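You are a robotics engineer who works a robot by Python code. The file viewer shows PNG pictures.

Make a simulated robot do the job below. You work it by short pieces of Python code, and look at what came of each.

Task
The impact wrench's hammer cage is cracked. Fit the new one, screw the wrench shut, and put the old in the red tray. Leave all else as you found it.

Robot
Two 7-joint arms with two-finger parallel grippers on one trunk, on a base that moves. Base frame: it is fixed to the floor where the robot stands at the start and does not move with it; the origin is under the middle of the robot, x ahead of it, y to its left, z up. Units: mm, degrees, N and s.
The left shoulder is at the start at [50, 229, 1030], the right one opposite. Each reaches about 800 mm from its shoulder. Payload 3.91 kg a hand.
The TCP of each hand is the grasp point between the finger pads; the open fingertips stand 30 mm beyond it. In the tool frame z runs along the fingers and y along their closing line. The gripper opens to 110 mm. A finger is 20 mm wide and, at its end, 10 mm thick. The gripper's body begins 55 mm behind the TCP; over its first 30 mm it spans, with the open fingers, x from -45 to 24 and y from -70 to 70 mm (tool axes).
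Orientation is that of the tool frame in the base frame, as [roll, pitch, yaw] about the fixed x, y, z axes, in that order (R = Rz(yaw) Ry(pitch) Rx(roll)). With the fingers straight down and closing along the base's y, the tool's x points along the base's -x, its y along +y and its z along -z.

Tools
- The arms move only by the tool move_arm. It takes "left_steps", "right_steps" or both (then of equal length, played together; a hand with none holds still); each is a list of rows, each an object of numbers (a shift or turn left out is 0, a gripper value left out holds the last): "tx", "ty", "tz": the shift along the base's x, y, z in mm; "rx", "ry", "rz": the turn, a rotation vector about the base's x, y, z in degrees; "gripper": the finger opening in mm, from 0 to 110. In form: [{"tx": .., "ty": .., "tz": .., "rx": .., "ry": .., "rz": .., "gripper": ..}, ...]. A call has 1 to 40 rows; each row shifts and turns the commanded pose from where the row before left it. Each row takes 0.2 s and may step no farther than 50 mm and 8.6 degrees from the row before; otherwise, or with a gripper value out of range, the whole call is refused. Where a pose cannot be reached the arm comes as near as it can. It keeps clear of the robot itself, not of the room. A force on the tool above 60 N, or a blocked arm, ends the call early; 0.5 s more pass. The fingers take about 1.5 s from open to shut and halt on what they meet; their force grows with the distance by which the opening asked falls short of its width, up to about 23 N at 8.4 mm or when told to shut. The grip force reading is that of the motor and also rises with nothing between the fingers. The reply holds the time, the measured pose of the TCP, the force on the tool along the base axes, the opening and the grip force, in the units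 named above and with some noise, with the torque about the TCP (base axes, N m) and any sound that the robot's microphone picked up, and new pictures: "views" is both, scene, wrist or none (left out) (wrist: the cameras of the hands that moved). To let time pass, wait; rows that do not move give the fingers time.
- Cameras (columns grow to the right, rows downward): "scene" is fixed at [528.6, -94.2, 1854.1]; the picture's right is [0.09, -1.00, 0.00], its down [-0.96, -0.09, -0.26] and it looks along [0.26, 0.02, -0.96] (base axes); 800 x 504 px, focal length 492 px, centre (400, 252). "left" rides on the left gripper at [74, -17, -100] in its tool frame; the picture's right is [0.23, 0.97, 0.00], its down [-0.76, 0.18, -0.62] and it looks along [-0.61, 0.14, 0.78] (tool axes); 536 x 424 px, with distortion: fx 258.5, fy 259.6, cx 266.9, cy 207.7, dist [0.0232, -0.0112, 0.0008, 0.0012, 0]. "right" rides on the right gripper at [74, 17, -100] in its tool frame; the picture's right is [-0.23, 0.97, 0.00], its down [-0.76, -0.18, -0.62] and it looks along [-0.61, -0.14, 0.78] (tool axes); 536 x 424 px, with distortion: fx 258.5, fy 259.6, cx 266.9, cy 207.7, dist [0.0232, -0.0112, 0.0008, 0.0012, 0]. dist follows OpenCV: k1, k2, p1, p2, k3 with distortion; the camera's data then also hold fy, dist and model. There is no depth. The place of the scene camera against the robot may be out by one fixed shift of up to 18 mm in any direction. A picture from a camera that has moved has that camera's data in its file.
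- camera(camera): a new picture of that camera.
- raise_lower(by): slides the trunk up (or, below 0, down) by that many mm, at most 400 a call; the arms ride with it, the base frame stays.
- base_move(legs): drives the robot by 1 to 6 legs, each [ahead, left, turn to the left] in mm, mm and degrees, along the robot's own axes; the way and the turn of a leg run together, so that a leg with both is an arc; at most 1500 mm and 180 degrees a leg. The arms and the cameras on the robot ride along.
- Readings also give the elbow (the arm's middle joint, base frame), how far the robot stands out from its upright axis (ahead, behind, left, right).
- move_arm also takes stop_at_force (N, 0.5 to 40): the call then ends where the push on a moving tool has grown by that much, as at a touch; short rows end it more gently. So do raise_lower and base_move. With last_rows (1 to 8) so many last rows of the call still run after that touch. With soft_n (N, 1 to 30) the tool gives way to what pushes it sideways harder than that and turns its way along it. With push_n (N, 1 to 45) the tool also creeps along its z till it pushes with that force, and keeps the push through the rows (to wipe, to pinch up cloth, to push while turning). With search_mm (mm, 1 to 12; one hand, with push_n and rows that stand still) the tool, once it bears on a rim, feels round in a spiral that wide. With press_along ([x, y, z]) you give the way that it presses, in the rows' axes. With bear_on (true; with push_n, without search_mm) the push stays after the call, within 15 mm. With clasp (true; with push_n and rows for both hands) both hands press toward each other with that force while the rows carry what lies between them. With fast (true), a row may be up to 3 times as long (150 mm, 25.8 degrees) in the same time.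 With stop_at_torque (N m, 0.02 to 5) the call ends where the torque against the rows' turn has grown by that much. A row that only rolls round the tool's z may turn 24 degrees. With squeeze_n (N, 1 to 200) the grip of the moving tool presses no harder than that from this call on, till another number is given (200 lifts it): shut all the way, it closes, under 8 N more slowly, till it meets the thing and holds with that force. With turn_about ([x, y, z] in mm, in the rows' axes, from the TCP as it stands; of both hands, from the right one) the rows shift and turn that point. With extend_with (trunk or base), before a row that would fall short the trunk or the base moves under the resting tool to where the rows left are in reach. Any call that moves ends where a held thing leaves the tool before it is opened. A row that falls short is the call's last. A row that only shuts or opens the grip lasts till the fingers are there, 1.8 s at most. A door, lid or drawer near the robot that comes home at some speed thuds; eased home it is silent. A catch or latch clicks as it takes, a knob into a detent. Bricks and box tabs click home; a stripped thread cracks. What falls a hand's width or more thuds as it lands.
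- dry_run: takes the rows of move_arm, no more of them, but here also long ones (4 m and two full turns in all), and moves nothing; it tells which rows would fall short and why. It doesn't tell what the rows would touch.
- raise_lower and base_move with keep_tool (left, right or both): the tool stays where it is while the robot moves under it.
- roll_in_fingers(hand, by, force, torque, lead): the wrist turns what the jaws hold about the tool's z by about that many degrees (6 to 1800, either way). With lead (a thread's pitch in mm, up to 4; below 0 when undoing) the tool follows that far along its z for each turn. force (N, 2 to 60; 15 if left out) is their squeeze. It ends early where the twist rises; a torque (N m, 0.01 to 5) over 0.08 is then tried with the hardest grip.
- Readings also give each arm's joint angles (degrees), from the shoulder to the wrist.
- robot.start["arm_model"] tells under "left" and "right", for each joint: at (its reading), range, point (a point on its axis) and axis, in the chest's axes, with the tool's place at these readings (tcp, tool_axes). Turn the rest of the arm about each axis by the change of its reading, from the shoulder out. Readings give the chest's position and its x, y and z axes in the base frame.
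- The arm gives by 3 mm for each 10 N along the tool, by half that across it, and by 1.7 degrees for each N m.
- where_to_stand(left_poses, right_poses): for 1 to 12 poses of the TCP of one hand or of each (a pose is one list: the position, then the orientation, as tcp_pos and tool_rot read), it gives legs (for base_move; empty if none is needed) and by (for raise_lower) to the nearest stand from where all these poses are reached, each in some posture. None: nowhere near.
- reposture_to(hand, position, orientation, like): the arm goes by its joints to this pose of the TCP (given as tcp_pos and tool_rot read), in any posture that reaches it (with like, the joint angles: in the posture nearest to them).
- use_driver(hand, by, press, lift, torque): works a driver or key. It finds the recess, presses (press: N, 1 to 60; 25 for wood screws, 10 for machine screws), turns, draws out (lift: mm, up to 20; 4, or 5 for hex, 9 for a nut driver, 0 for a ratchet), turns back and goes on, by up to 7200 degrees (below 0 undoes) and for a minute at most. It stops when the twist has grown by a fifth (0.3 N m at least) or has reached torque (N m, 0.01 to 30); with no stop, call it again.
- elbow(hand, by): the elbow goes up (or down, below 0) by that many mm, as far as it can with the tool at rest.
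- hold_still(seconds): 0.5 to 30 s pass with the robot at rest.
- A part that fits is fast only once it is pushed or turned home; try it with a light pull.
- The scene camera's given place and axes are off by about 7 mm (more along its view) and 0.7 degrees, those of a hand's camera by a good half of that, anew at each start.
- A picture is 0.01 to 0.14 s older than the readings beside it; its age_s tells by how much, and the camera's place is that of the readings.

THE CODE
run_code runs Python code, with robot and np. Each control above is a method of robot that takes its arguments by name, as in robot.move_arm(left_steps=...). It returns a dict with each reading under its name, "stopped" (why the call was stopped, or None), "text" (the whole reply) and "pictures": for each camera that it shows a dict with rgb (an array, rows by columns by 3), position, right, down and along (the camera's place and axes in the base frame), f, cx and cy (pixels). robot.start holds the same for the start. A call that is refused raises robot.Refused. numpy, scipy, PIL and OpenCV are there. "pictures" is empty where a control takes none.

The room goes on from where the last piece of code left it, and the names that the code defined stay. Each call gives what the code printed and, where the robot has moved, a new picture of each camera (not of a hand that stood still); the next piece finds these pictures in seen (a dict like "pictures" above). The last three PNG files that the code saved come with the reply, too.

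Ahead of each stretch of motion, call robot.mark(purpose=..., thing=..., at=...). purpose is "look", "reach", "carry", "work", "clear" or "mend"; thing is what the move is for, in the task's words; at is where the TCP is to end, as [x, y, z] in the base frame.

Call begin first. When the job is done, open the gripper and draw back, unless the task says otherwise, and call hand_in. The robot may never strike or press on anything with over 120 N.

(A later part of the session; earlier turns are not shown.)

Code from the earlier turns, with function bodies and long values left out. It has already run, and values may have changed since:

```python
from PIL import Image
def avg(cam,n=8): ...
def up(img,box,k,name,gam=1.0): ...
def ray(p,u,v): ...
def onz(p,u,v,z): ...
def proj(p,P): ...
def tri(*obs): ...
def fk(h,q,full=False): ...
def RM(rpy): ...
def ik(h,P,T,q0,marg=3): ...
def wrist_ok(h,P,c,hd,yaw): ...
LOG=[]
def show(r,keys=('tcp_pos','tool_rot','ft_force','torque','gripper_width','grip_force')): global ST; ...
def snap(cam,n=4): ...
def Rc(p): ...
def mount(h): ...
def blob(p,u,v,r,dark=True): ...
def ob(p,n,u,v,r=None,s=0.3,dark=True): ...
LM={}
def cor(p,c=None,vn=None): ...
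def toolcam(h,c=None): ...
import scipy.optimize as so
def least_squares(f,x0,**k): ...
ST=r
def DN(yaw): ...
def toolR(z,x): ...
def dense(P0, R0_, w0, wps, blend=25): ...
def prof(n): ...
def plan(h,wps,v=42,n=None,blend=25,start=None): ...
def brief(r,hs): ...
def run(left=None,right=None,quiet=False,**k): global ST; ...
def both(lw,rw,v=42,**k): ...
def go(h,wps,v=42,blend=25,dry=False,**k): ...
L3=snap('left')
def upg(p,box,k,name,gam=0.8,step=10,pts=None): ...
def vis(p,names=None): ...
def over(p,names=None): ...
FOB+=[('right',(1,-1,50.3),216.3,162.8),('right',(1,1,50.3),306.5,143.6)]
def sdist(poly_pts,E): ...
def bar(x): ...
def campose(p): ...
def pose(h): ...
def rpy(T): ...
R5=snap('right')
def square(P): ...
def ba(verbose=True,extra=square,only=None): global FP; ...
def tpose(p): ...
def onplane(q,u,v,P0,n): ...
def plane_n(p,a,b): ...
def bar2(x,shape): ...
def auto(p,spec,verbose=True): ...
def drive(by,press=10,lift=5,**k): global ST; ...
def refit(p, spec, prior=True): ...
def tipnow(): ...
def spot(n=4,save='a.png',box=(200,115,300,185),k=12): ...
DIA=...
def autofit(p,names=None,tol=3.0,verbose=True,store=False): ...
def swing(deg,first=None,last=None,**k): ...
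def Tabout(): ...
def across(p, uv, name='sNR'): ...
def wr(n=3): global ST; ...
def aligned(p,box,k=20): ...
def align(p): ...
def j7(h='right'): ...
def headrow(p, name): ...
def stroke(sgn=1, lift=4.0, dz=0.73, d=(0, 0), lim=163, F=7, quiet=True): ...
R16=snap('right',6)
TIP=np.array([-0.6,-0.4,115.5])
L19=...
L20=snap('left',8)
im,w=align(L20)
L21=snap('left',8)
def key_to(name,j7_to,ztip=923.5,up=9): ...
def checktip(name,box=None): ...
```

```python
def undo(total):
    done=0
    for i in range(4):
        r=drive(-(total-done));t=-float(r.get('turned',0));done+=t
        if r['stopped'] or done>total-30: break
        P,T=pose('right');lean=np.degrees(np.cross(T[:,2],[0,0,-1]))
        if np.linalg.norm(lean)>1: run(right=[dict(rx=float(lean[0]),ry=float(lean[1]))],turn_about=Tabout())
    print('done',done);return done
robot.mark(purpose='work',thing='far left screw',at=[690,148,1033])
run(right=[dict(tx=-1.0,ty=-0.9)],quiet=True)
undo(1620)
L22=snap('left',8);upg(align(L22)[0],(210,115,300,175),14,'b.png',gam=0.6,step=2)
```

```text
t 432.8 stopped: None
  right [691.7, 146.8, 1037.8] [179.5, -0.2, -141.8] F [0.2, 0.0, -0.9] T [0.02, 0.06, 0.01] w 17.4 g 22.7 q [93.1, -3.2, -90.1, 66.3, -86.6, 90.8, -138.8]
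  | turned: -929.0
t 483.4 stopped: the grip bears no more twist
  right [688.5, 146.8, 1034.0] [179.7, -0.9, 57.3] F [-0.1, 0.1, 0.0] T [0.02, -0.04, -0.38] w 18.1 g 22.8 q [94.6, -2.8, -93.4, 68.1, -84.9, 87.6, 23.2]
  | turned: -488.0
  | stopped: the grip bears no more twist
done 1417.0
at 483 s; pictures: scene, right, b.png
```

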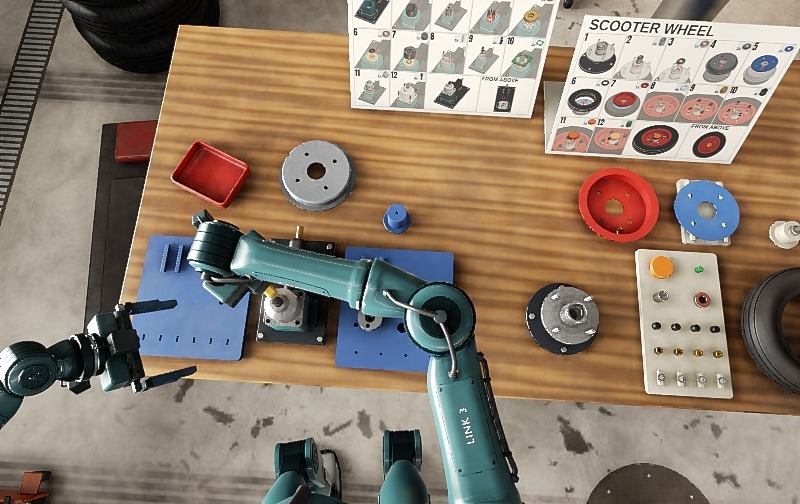

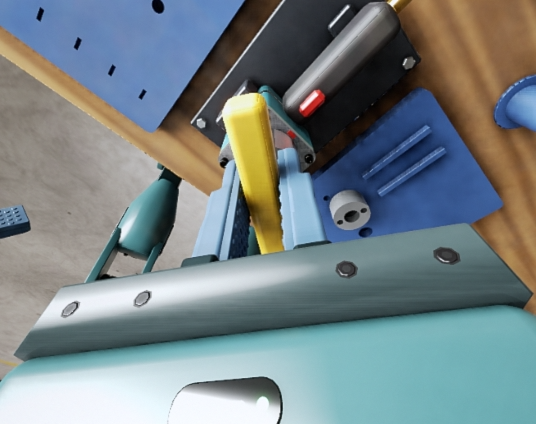

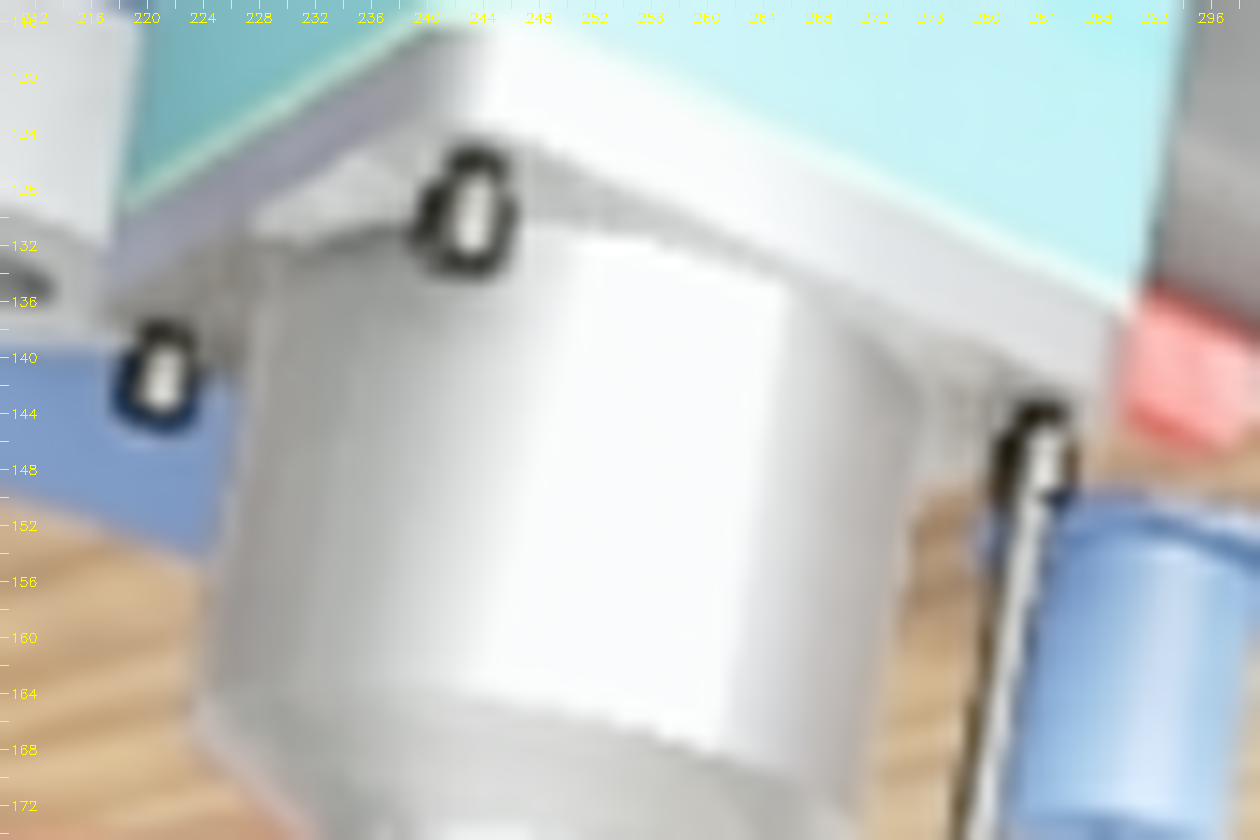

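```python
robot.mark(purpose='carry',thing='hex key to the far right screw',at=[691,92,1038])
run(right=[dict(rz=-5),dict(tz=5),dict(tz=5)],turn_about=Tabout())
tip=checktip('sFL')
R23=LOG[-2];a=upg(R16,(205,80,300,260),5,None);b=upg(R23,(205,80,300,260),5,None);Image.fromarray(np.hstack([a,b])).save('b.png')
```

```text
t 484.5 stopped: None
  right [689.2, 147.0, 1044.3] [179.9, -0.9, 53.7] F [0.4, 0.6, -0.5] T [-0.02, 0.03, 0.02] w 17.4 g 22.6 q [95.7, -2.8, -92.8, 67.9, -84.2, 88.5, 26.8]
  | right joints allow a turn about the tool's z of: [140.0, -200.0]
autofit 46 ['P1', 'BIG', 'LH', 'CA', 'CB', 'SL1', 'SL2', 'SL3', 'SL4'] [-0.12  0.22  0.37  0.13  0.1  -0.04] max res 0.18
tip [690.2 148.1 928.5] [179.9  -1.   53.6] screw [690.  148.3 915.6]
at 484 s; pictures: scene, right, a.png, b.png
```

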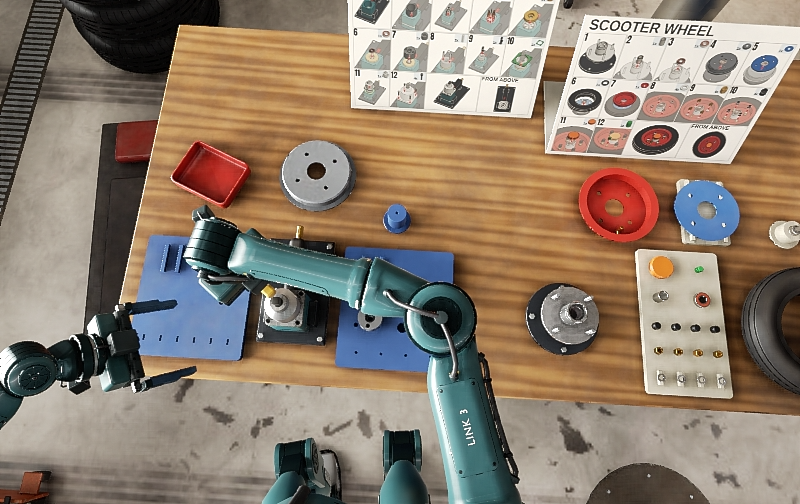

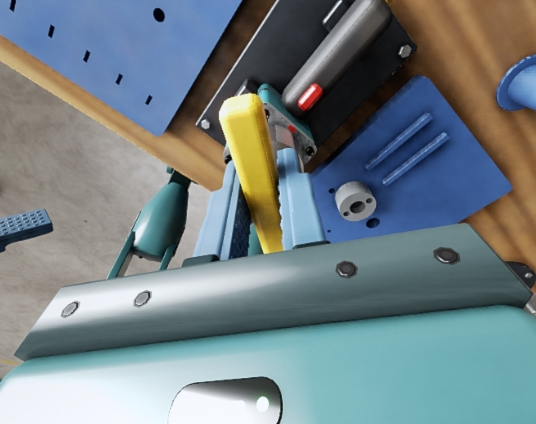

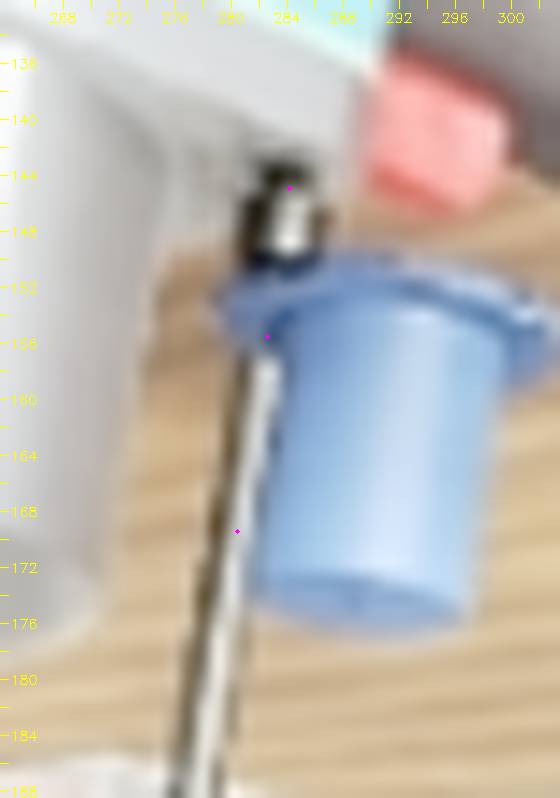

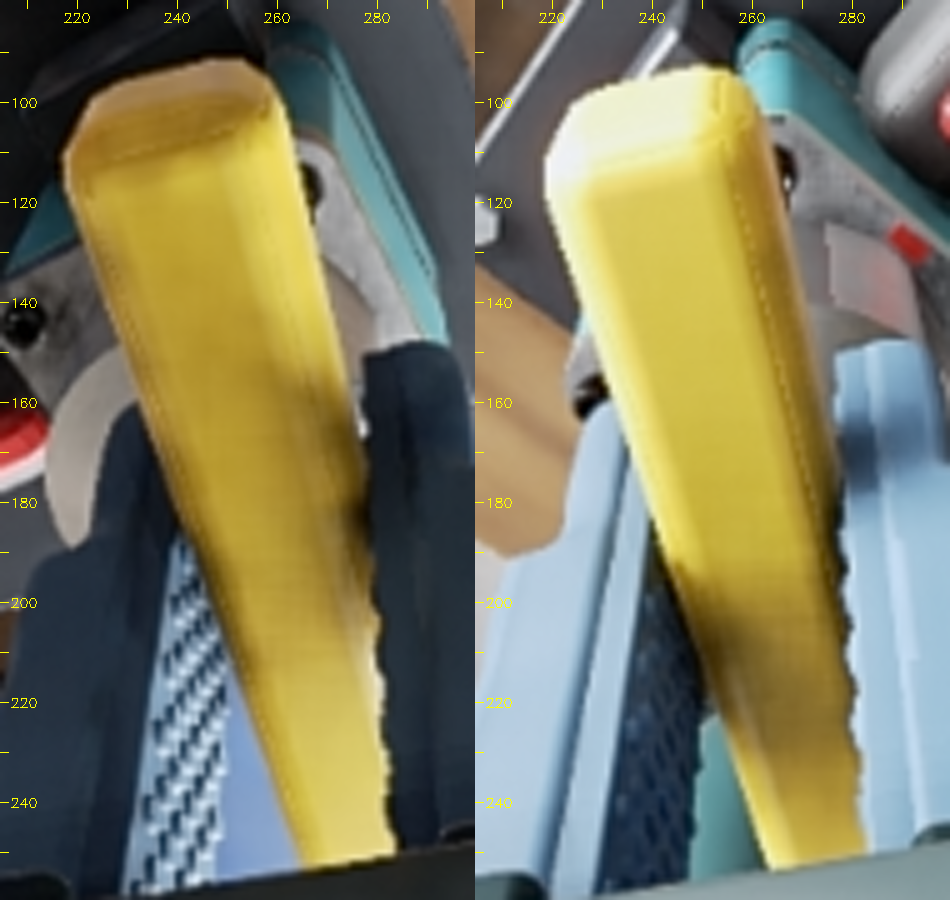

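```python
TIP=np.array([-0.7,-0.4,114.8])
key_to('sFR',150,923,up=0.2)
R=snap('right');autofit(R,[n for n in DIA if n!='sFR']);P,T=tpose(R);tip=P+T@TIP;print('tip',tip,pose('right')[0]+pose('right')[1]@TIP,LM['sFR'])
upg(R,(130,0,400,200),4,'a.png',pts=over(R))
```

```text
t 486.7 stopped: None
  right [691.1, 91.5, 1036.6] [179.7, 0.2, -69.5] F [-0.1, -0.3, 0.0] T [-0.01, -0.01, 0.0] w 17.4 g 23.3 q [98.1, 7.3, -97.1, 79.4, -80.6, 85.6, 150.6]
  | right joints allow a turn about the tool's z of: [20.0, -320.0]
autofit 48 ['sNR'] [-0.17 -0.58 -0.11 -0.09  0.02  0.03] max res 0.09
tip [690.6  91.7 921.4] [690.7  92.6 921.7] [691.   92.3 915.6]
at 487 s; pictures: scene, right, a.png
```

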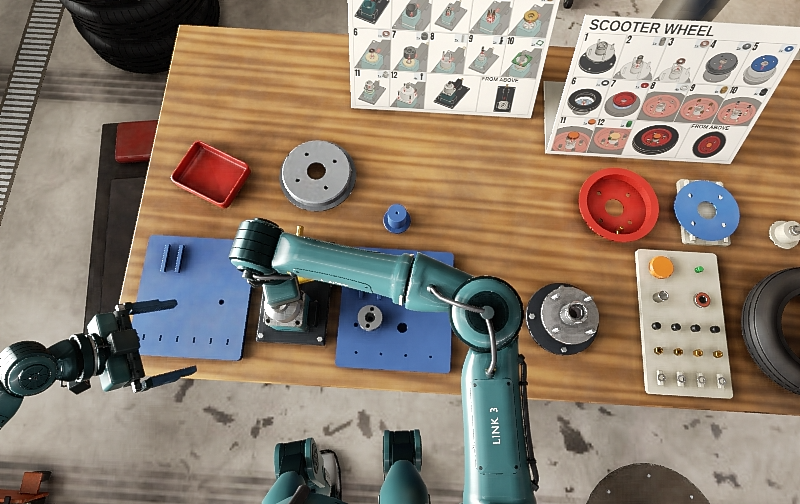

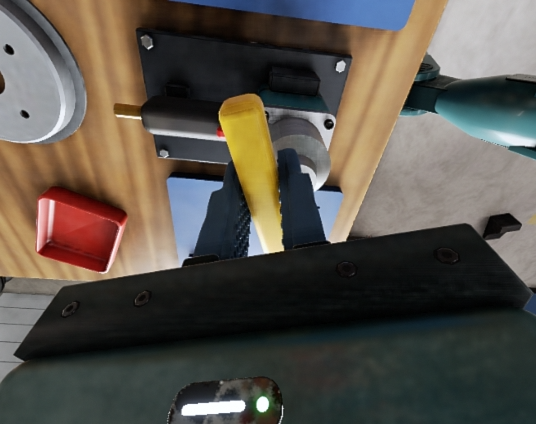

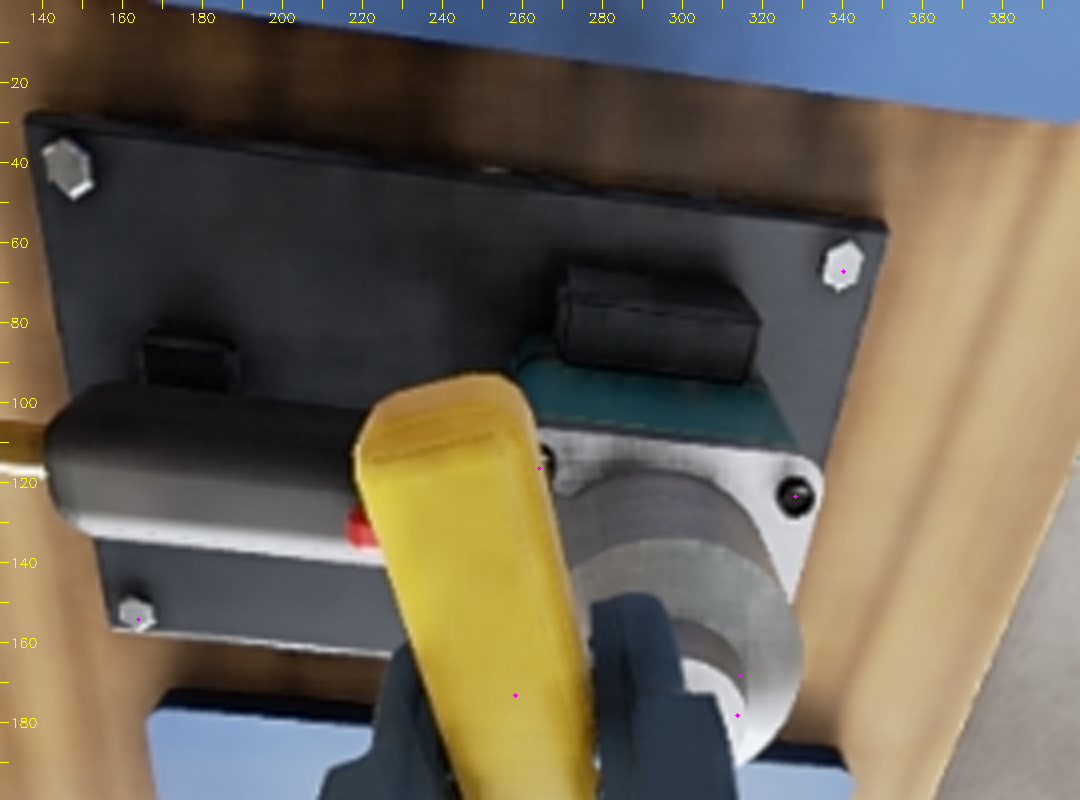

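```python
robot.mark(purpose='work',thing='far right screw',at=[691,92,1033])
undo(1560)
R24=snap('right');upg(R24,(130,0,400,200),4,'a.png')
```

```text
t 541.3 stopped: None
  right [690.4, 92.7, 1037.8] [179.9, -0.1, -156.1] F [0.5, -0.6, -0.5] T [0.01, 0.0, -0.02] w 17.4 g 23.3 q [92.2, 7.4, -89.0, 79.3, -87.9, 91.7, -122.1]
  | turned: -798.0
t 594.9 stopped: None
  right [689.5, 92.2, 1039.6] [-179.6, 0.3, -142.8] F [-0.7, 0.0, -0.8] T [0.01, 0.0, 0.0] w 17.4 g 23.3 q [92.1, 7.5, -88.6, 80.0, -88.7, 92.1, -134.7]
  | turned: -695.0
t 601.7 stopped: the grip bears no more twist
  right [691.6, 91.9, 1032.8] [179.9, -0.2, 53.3] F [-2.0, -0.2, -1.0] T [-0.05, 0.06, -0.4] w 17.8 g 23.2 q [92.4, 7.5, -90.2, 79.5, -87.7, 90.4, 28.7]
  | turned: -6.0
  | stopped: the grip bears no more twist
done 1499.0
at 602 s; pictures: scene, right, a.png
```

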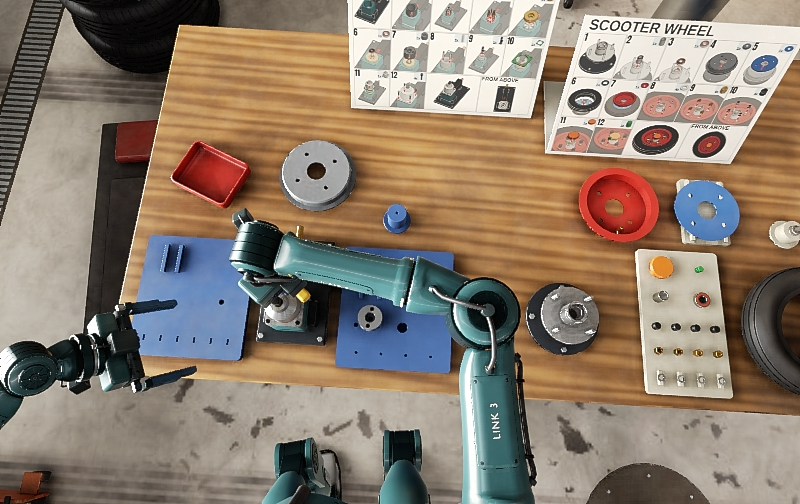

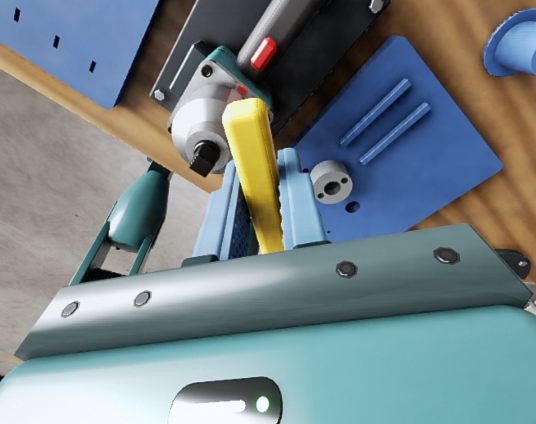

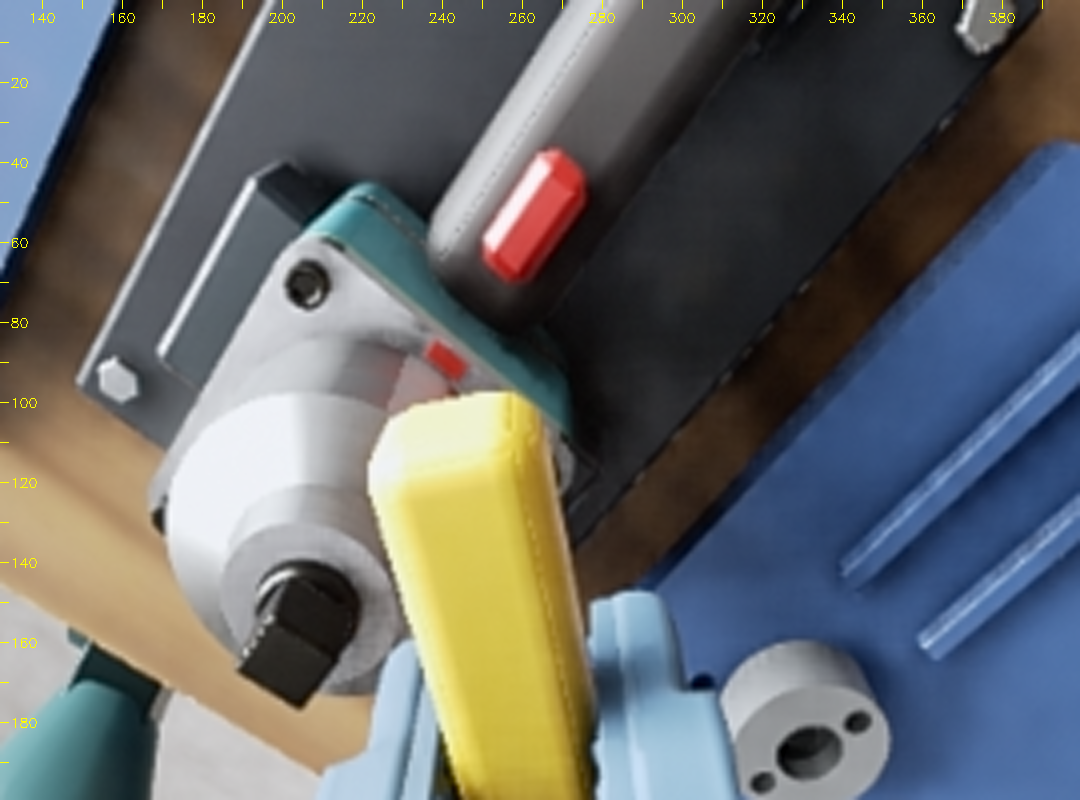

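```python
C=np.mean([LM[n][:2] for n in('sNL','sNR','sFL','sFR')],0);print(C)
u=LM['sFL']+LM['sFR']-LM['sNL']-LM['sNR'];WY=np.degrees(np.arctan2(u[1],u[0]));print(WY)
RPARK=(np.array([650,-330,1020.]),toolR([0,0.707,-0.707],[0,0,-1]))
P,T=pose('right')
robot.mark(purpose='clear',thing='hex key',at=RPARK[0].tolist())
run(right=[dict(rz=-5),dict(tz=6),dict(tz=10)],turn_about=Tabout(),quiet=True)
P,T=pose('right');Pl,Tl=pose('left')
rw=[(P+[5,-50,25],DN(30)),([670,-200,1070],DN(-50)),RPARK]
lw=[(Pl+[0,0,50],),([625,230,1085],toolR([0.1,-0.3,-1],[-0.9,0.5,0])),([C[0],C[1],1045],DN(180+WY),92)]
l,r_=both(lw,rw);print(len(l),robot.dry_run(left_steps=l,right_steps=r_)['text'])
pl=Pl.copy();pr=P.copy()
for a,b in zip(l,r_):
    pl+=[a['tx'],a['ty'],a['tz']];pr+=[b['tx'],b['ty'],b['tz']];print(pl,pr,round(np.linalg.norm(pl-pr)))
```

```text
[662.5 119.8]
1.0658075403654417
23 every row is in reach
[ 579.3  284.3 1018.1] [ 693.7   85.5 1051.4] 232
[ 579.3  284.3 1036.3] [ 695.2   70.2 1059. ] 245
[ 579.9  283.5 1056.4] [ 697.2   50.7 1068.8] 261
[ 583.3  279.4 1062.2] [ 696.5   29.4 1072.8] 275
[ 587.5  274.5 1064.5] [ 693.9    6.7 1072.6] 288
[ 591.7  269.6 1066.8] [ 691.3  -15.9 1072.3] 302
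[ 595.8  264.6 1069.1] [ 688.7  -38.5 1072. ] 317
[ 600.   259.7 1071.3] [ 686.1  -61.1 1071.7] 332
[ 604.2  254.7 1073.6] [ 683.5  -83.7 1071.4] 348
[ 608.3  249.8 1075.9] [ 680.8 -106.3 1071.2] 363
[ 612.5  244.8 1078.2] [ 678.2 -128.9 1070.9] 380
[ 616.7  239.9 1080.5] [ 675.6 -151.6 1070.6] 396
[ 620.8  234.9 1082.7] [ 673.  -174.2 1070.3] 413
[ 625.1  228.6 1083.8] [ 670.4 -196.6 1069.8] 428
[ 629.6  216.4 1080.1] [ 667.9 -214.  1064.6] 432
[ 634.2  202.8 1075.1] [ 665.3 -230.2 1058.4] 435
[ 638.8  189.3 1070.2] [ 662.8 -246.5 1052.1] 437
[ 643.5  175.7 1065.3] [ 660.3 -262.8 1045.9] 439
[ 648.1  162.2 1060.4] [ 657.8 -279.1 1039.6] 442
[ 652.7  148.6 1055.5] [ 655.3 -295.3 1033.3] 445
[ 657.3  135.1 1050.6] [ 652.8 -311.6 1027.1] 447
[ 660.9  124.5 1046.7] [ 650.9 -324.3 1022.2] 450
[ 662.5  119.8 1045. ] [ 650. -330. 1020.] 451
at 603 s; pictures: scene, right
```

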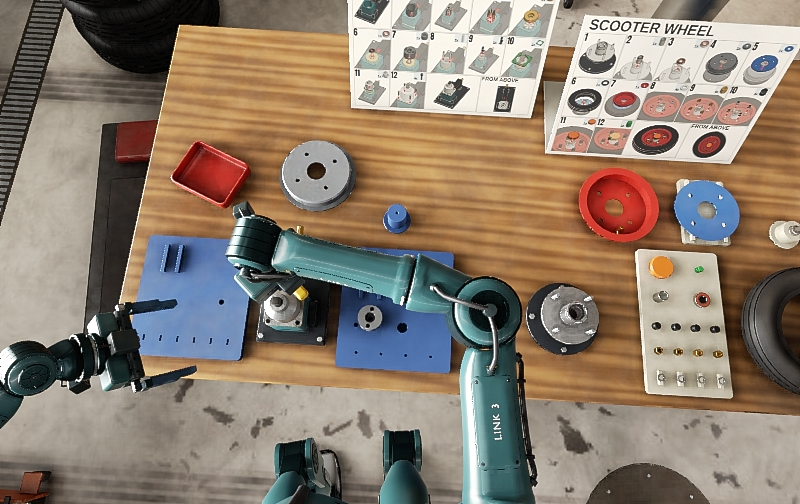

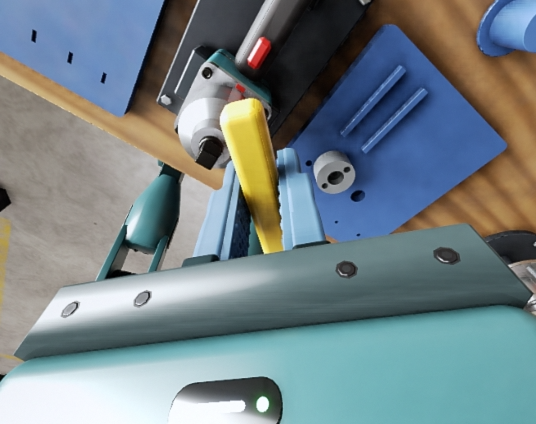

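```python
robot.mark(purpose='reach',thing='nose of the impact wrench',at=[C[0],C[1],955])
run(l,r_)
L25=snap('left',6);R25=snap('right',6)
autofit(L25,[n for n in DIA if n[0]!='s'],store=True);autofit(R25,[n for n in DIA if n[0]!='s'])
upg(L25,(170,30,370,230),6,'a.png',pts=over(L25));upg(R25,(130,0,400,240),5,'b.png',pts=over(R25))
```

```text
t 608.1 stopped: None
  left [663.5, 121.0, 1045.5] [179.9, -0.1, -178.8] F [-0.7, -0.1, 1.1] T [0.03, 0.0, 0.0] w 92.4 g 0.0 q [95.5, 25.0, -91.5, 97.4, 95.1, -90.2, 63.6]
  right [649.5, -330.6, 1019.0] [179.6, 45.0, -90.3] F [0.3, 0.0, -0.5] T [-0.03, 0.0, -0.01] w 17.1 g 22.9 q [81.1, 95.5, -91.4, 104.6, -46.2, 69.5, 96.5]
  | left joints allow a turn about the tool's z of: [230.0, -110.0]
  | right joints allow a turn about the tool's z of: [70.0, -270.0]
autofit 50 ['P1', 'LH', 'CB', 'SL1', 'SL2', 'SL3', 'SL4', 'SL5'] [-0.77  0.89 -0.05  0.12  0.11 -0.02] max res 0.22
autofit 51 ['H1', 'H2', 'H3', 'H4', 'BIG'] [-0.32  0.09  0.21  0.07  0.08  0.03] max res 0.38
at 608 s; pictures: scene, right, left, a.png, b.png
```

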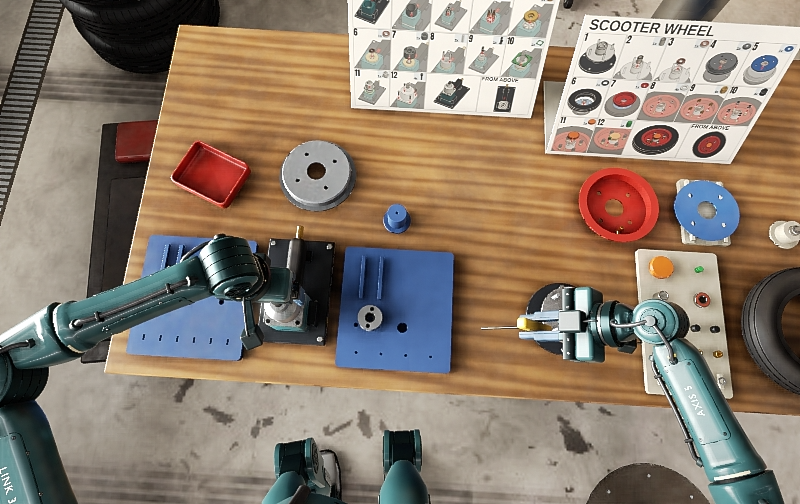

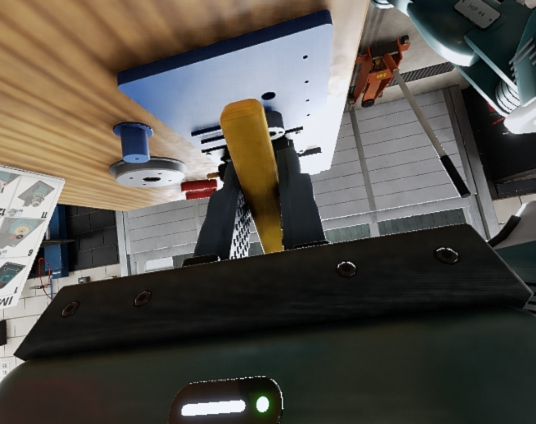

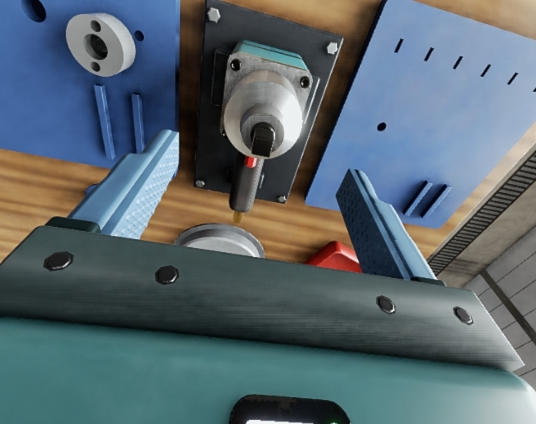

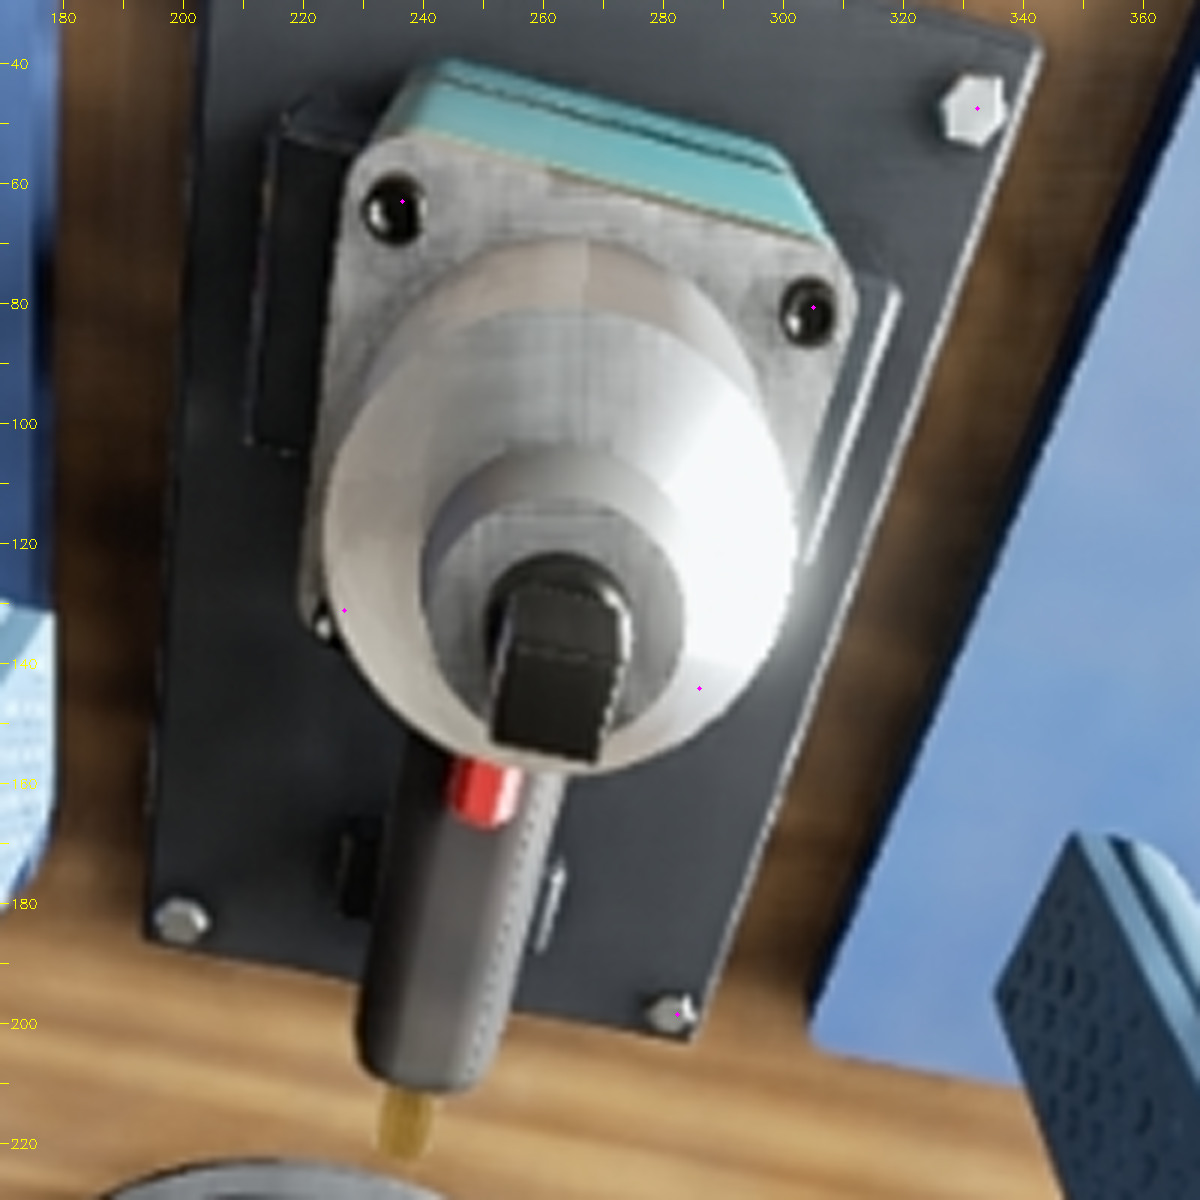

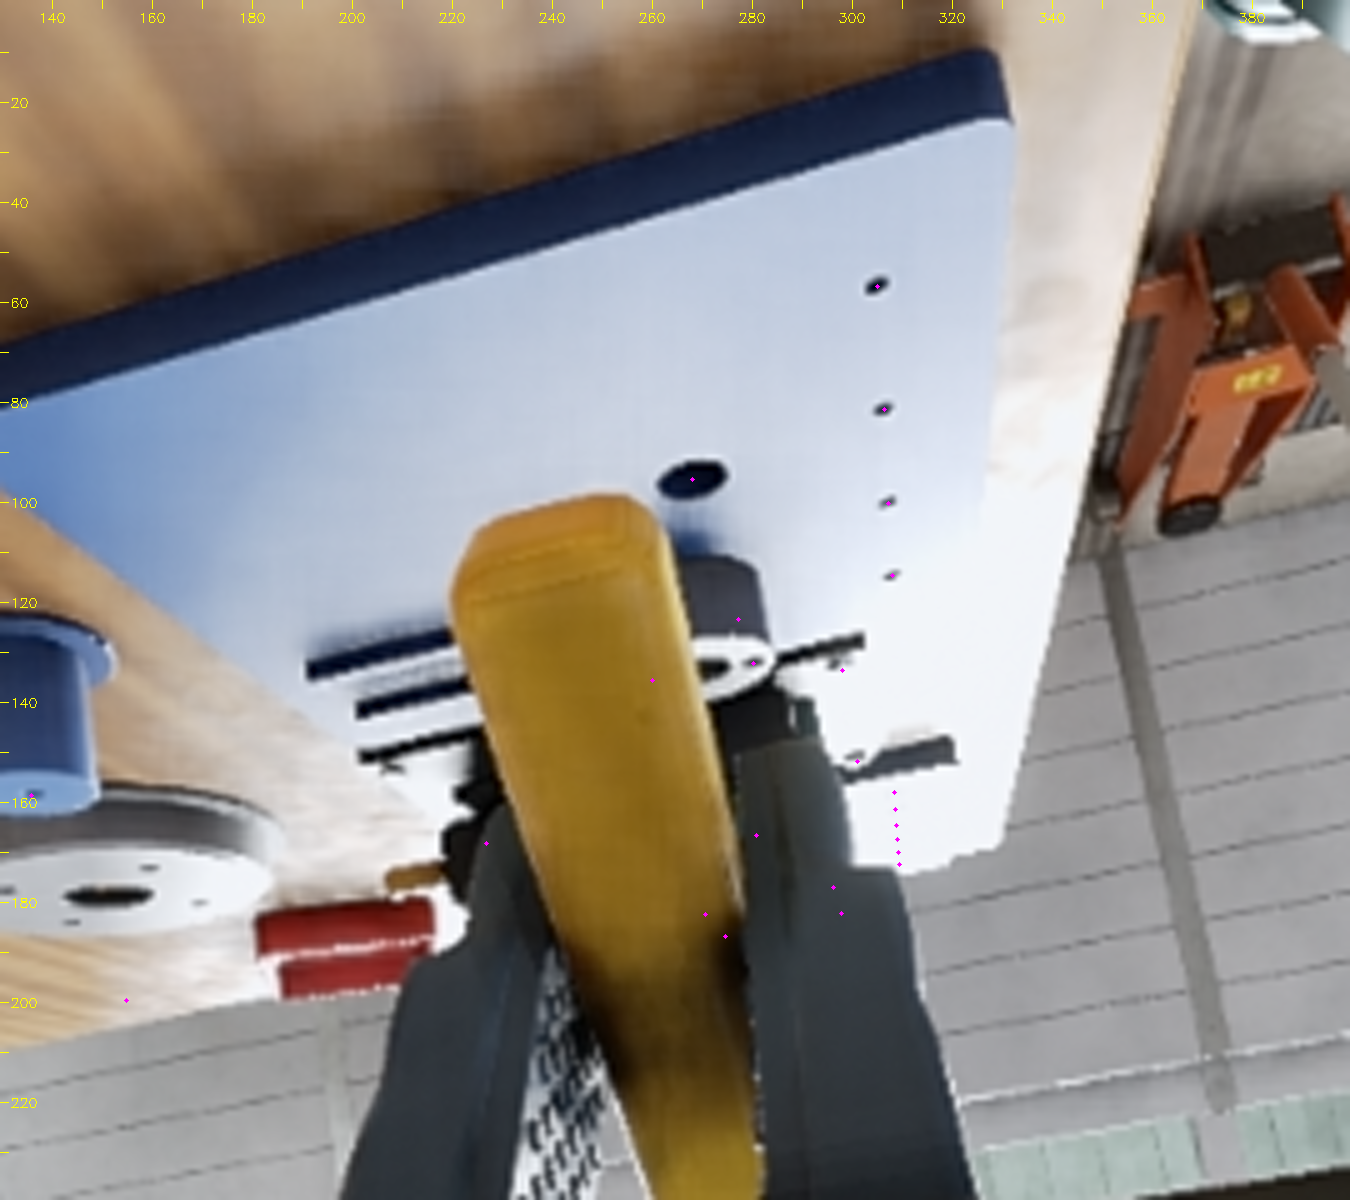

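```python
FOB+=[('left',(1,1,92.4),348.7,168.3),('left',(-1,1,92.4),335.3,195.5)]
ob(L25,'B1',331.7,47.7,None,.6);ob(L25,'B4',281.5,198.3,None,.6)
autofit(R25,['H1','H2','H3','H4','BIG','CA','KH'],store=True)
ba(only=['sNR','sFL','CA','CB','BIG','P1','KH','H1'])
def circ(c,r,z,n=90,a0=0,a1=360):
    t=np.radians(np.linspace(a0,a1,n,endpoint=(a1-a0<360)));return np.c_[c[0]+r*np.cos(t),c[1]+r*np.sin(t),np.full(n,z)]
def fitcirc(obs,x0,free=(0,1,2,3)):
    # obs: (picture, points); circle cx,cy,r,z
    x0=np.array(x0,float);free=list(free)
    def f(y):
        x=x0.copy();x[free]=y;o=[]
        for p,E in obs:
            o.append(sdist(proj(cor(p),circ(x[:2],x[2],x[3],180)),np.array(E,float)))
        return np.concatenate(o)
    r=so.least_squares(f,x0[free]);x=x0.copy();x[free]=r.x;print('circle',x.round(2).tolist(),'res',np.abs(r.fun).max().round(2));return x
C=np.mean([LM[n][:2] for n in('sNL','sNR','sFL','sFR')],0);print(C)
fitcirc([(L25,[(223.3,118),(262,81),(302.3,118),(266,158.3),(235,93),(290,94),(232,141),(293,143)]),(R5,[(252.5,75),(295,118.7),(338.3,65),(295,20.5)]),(L3,[(223.3,164.5),(245,163.5),(262,166.5)])],[*C,29,955])
fitcirc([(L25,[(266,69),(245,75),(285,75.5),(233,88),(295,92)]),(L3,[(228.8,133),(245,130),(262,132.5),(275.3,143)])],[*C,29,913])
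fitcirc([(L25,[(240.3,131),(262,112.3),(283.3,133),(247,118),(278,120)]),(R5,[(274.3,82),(298,55.5),(322,78),(298,107)])],[*C,14,975])
print(onz(cor(L25),261,147.5,991),tri((cor(L25),261,147.5),(cor(R5),301,91),(cor(L3),242.5,202.5)))
for uv in((251.3,153.3),(268.8,156.7),(272,139.6),(254.3,137.5)): print(onz(cor(L25),*uv,991))
print(tpose(L25)[0],rpy(tpose(L25)[1]))
```

```text
autofit 51 ['H1', 'H2', 'H3', 'H4', 'BIG'] [-0.32  0.09  0.21  0.07  0.08  0.03] max res 0.38
cost 66.3 n 583 FP [ 9.94 29.56  0.83]
left [ 1.72  0.37  3.77 -0.35  0.08  0.21] [0.26 0.44 0.57 0.09 0.08 0.06]
right [ 1.15  0.72 -0.97  0.21  0.1  -0.06] [0.19 0.41 0.52 0.07 0.05 0.06]
BIG [ 652.18 -104.59  835.49] [0.35 0.37 0.62]
CA [646.88 -36.31 863.88] [0.26 0.28 0.65]
CB [680.89 -41.54 863.99] [0.26 0.27 0.59]
H1 [595.31 -16.37 835.96] [0.3  0.31 0.57]
KH [886.68 -75.1  869.8 ] [0.93 0.59 1.04]
P1 [650.33 -10.41 835.96] [0.26 0.26 0.57]
sFL [690.09 148.38 915.41] [0.25 0.25 0.58]
sNR [635.04  91.22 915.41] [0.24 0.24 0.58]
view 50 left rms 0.24 [-0.59  0.82 -0.16  0.12  0.1   0.  ] []
view 51 right rms 0.09 [-0.2   0.06  0.18  0.06  0.05  0.03] []
fing 0.78 0.67
[662.6 119.8]
circle [663.3, 120.04, 29.63, 950.13] res 2.58
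circle [662.11, 119.74, 28.94, 912.99] res 0.77
circle [663.57, 119.32, 15.08, 968.9] res 1.14
[663.6 118.6 991. ] (array([663.5, 119.4, 989.8]), [0.87, 0.89, 0.06])
[669.  113.5 991. ]
[668.6 125.  991. ]
[656.8 124.  991. ]
[658.1 113.  991. ]
[ 663.   120.2 1045.1] [ 179.9   -0.1 -178.8]
at 608 s; pictures: none, as the robot has not moved
```

```python
def frm(p):  # start pose for a move, from a fitted picture
    return tpose(p)
def goto(h,p,wps,v=42,blend=25,extra=None,**k):
    rows=plan(h,wps,v,blend=blend,start=frm(p))+(extra or [])
    return run(**{h:rows},**k)
def wl(n=1,h='left'):
    global ST
    F=[];Tq=[]
    for i in range(n):
        r=robot.hold_still(seconds=0.5);F.append(r[h+'_mean force']);Tq.append(r[h+'_torque'])
    ST=r
    with np.printoptions(precision=2): print('meanF',np.mean(F,0),'T',np.mean(Tq,0),r[h+'_tcp_pos'],r[h+'_tool_rot'],'w',r[h+'_gripper_width'])
    return np.mean(F,0),np.mean(Tq,0)
goto('left',L25,[([C[0],C[1],951],DN(180+WY),72)],v=30,extra=[dict(gripper=0),dict(),dict()])
L26=snap('left',6);autofit(L26,[n for n in DIA if n[0]!='s']);print(tpose(L26)[0],rpy(tpose(L26)[1]))
upg(L26,(150,20,380,260),5,'a.png',pts=over(L26))
```

```text
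t 610.6 stopped: None
  left [662.4, 119.6, 951.6] [-179.9, 0.3, -178.9] F [-0.2, 0.6, -1.1] T [-0.02, 0.01, -0.01] w 58.9 g 22.5 q [86.8, 24.6, -97.5, 96.9, 85.9, -81.2, 64.0]
  | left_mean force: [-0.01, -0.17, 0.02]
  | right_mean force: [0.12, 0.09, -0.53]
  | left joints allow a turn about the tool's z of: [230.0, -110.0]
autofit 52 ['LH'] [ 0.48  0.14  0.29  0.06 -0.09 -0.04] max res 0.12
[662.  119.8 950.9] [-179.8    0.5 -178.8]
at 611 s; pictures: scene, left, a.png
```

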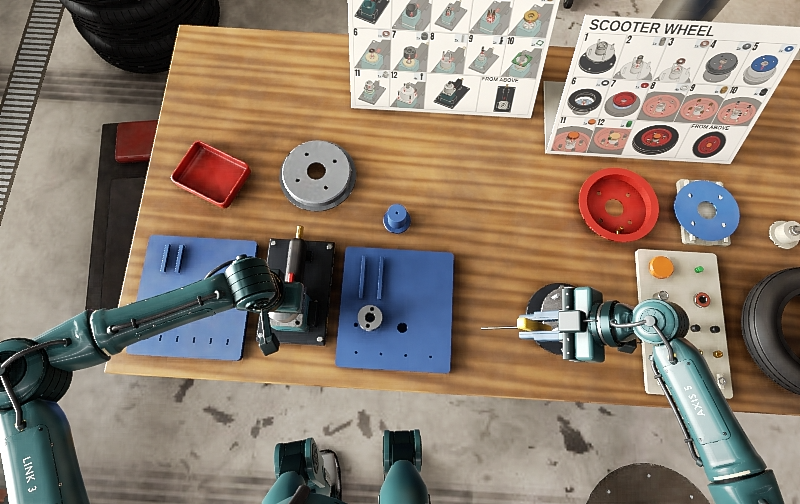

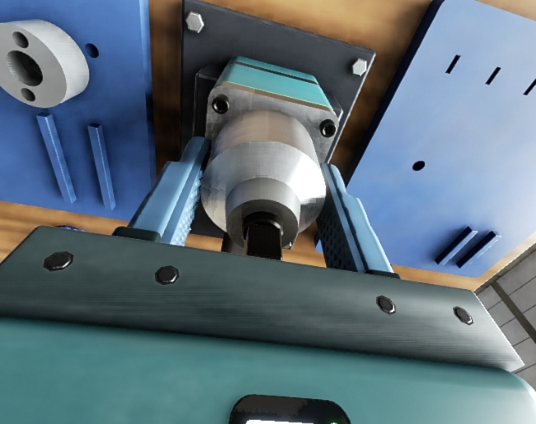

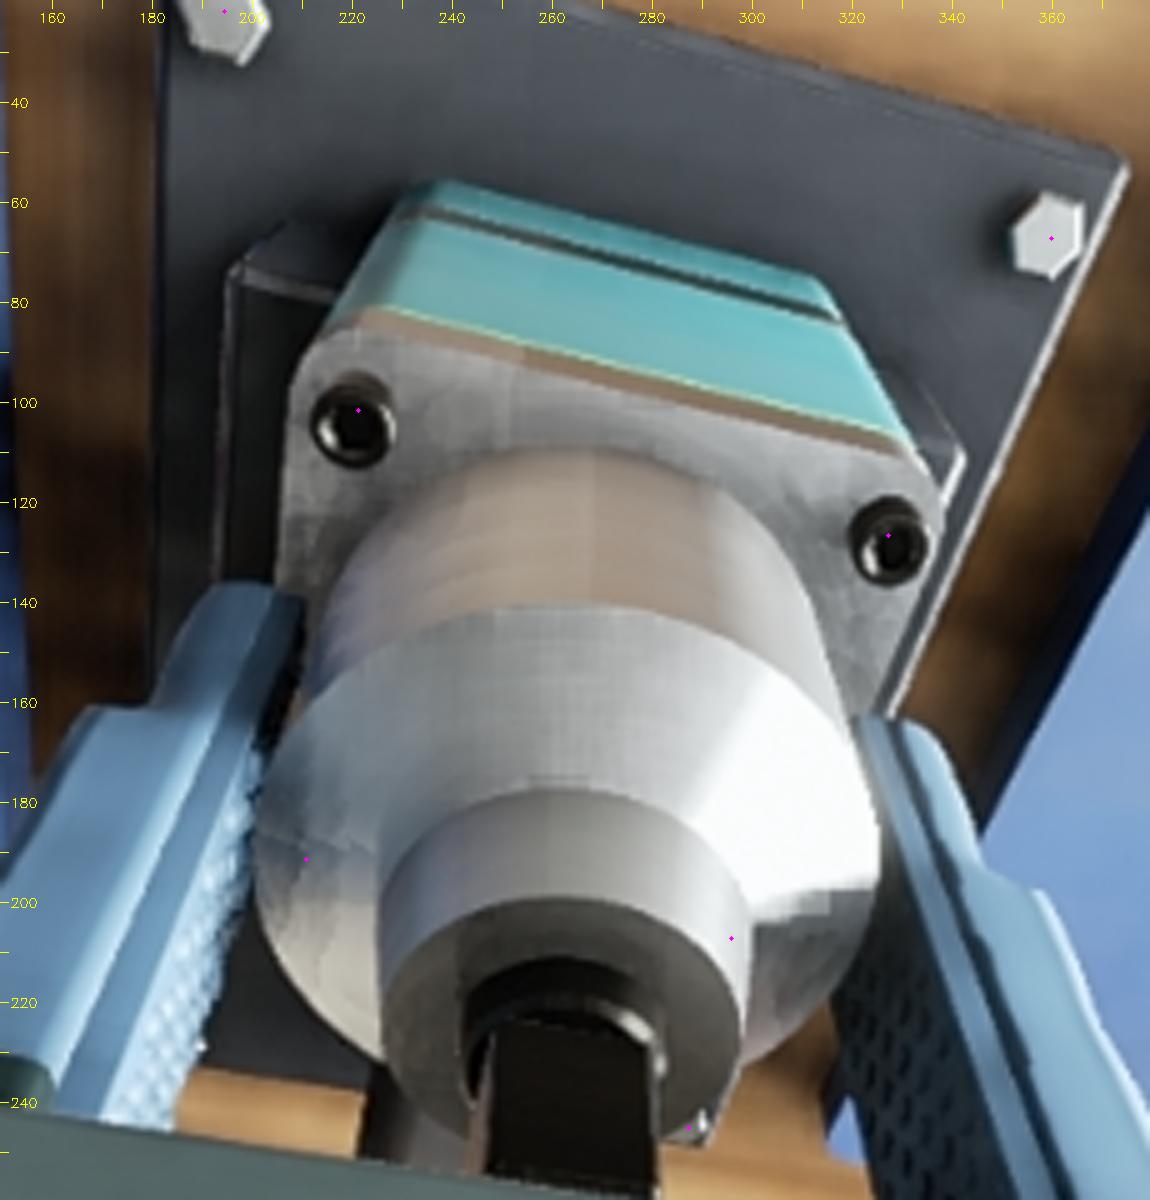

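```python
NOSE_GRIP=(pose('left'),L26)
robot.mark(purpose='carry',thing='nose with its four screws, to the left mat',at=[690,335,885])
run(left=[dict(tz=2)]*4+[dict(tz=3)]*3+[dict(),dict()],stop_at_force=12)
L27=snap('left',6);upg(L27,(150,20,380,260),5,'a.png')
```

```text
t 612.6 stopped: None
  left [661.5, 121.0, 967.8] [-179.9, 0.3, -178.9] F [0.5, -0.9, -2.3] T [-0.03, 0.0, -0.01] w 58.9 g 23.6 q [88.2, 25.0, -96.3, 97.5, 87.3, -82.9, 64.1]
  | left_mean force: [0.14, -0.06, -2.85]
  | right_mean force: [0.41, -0.01, -0.44]
  | left joints allow a turn about the tool's z of: [230.0, -110.0]
at 613 s; pictures: scene, left, a.png
```

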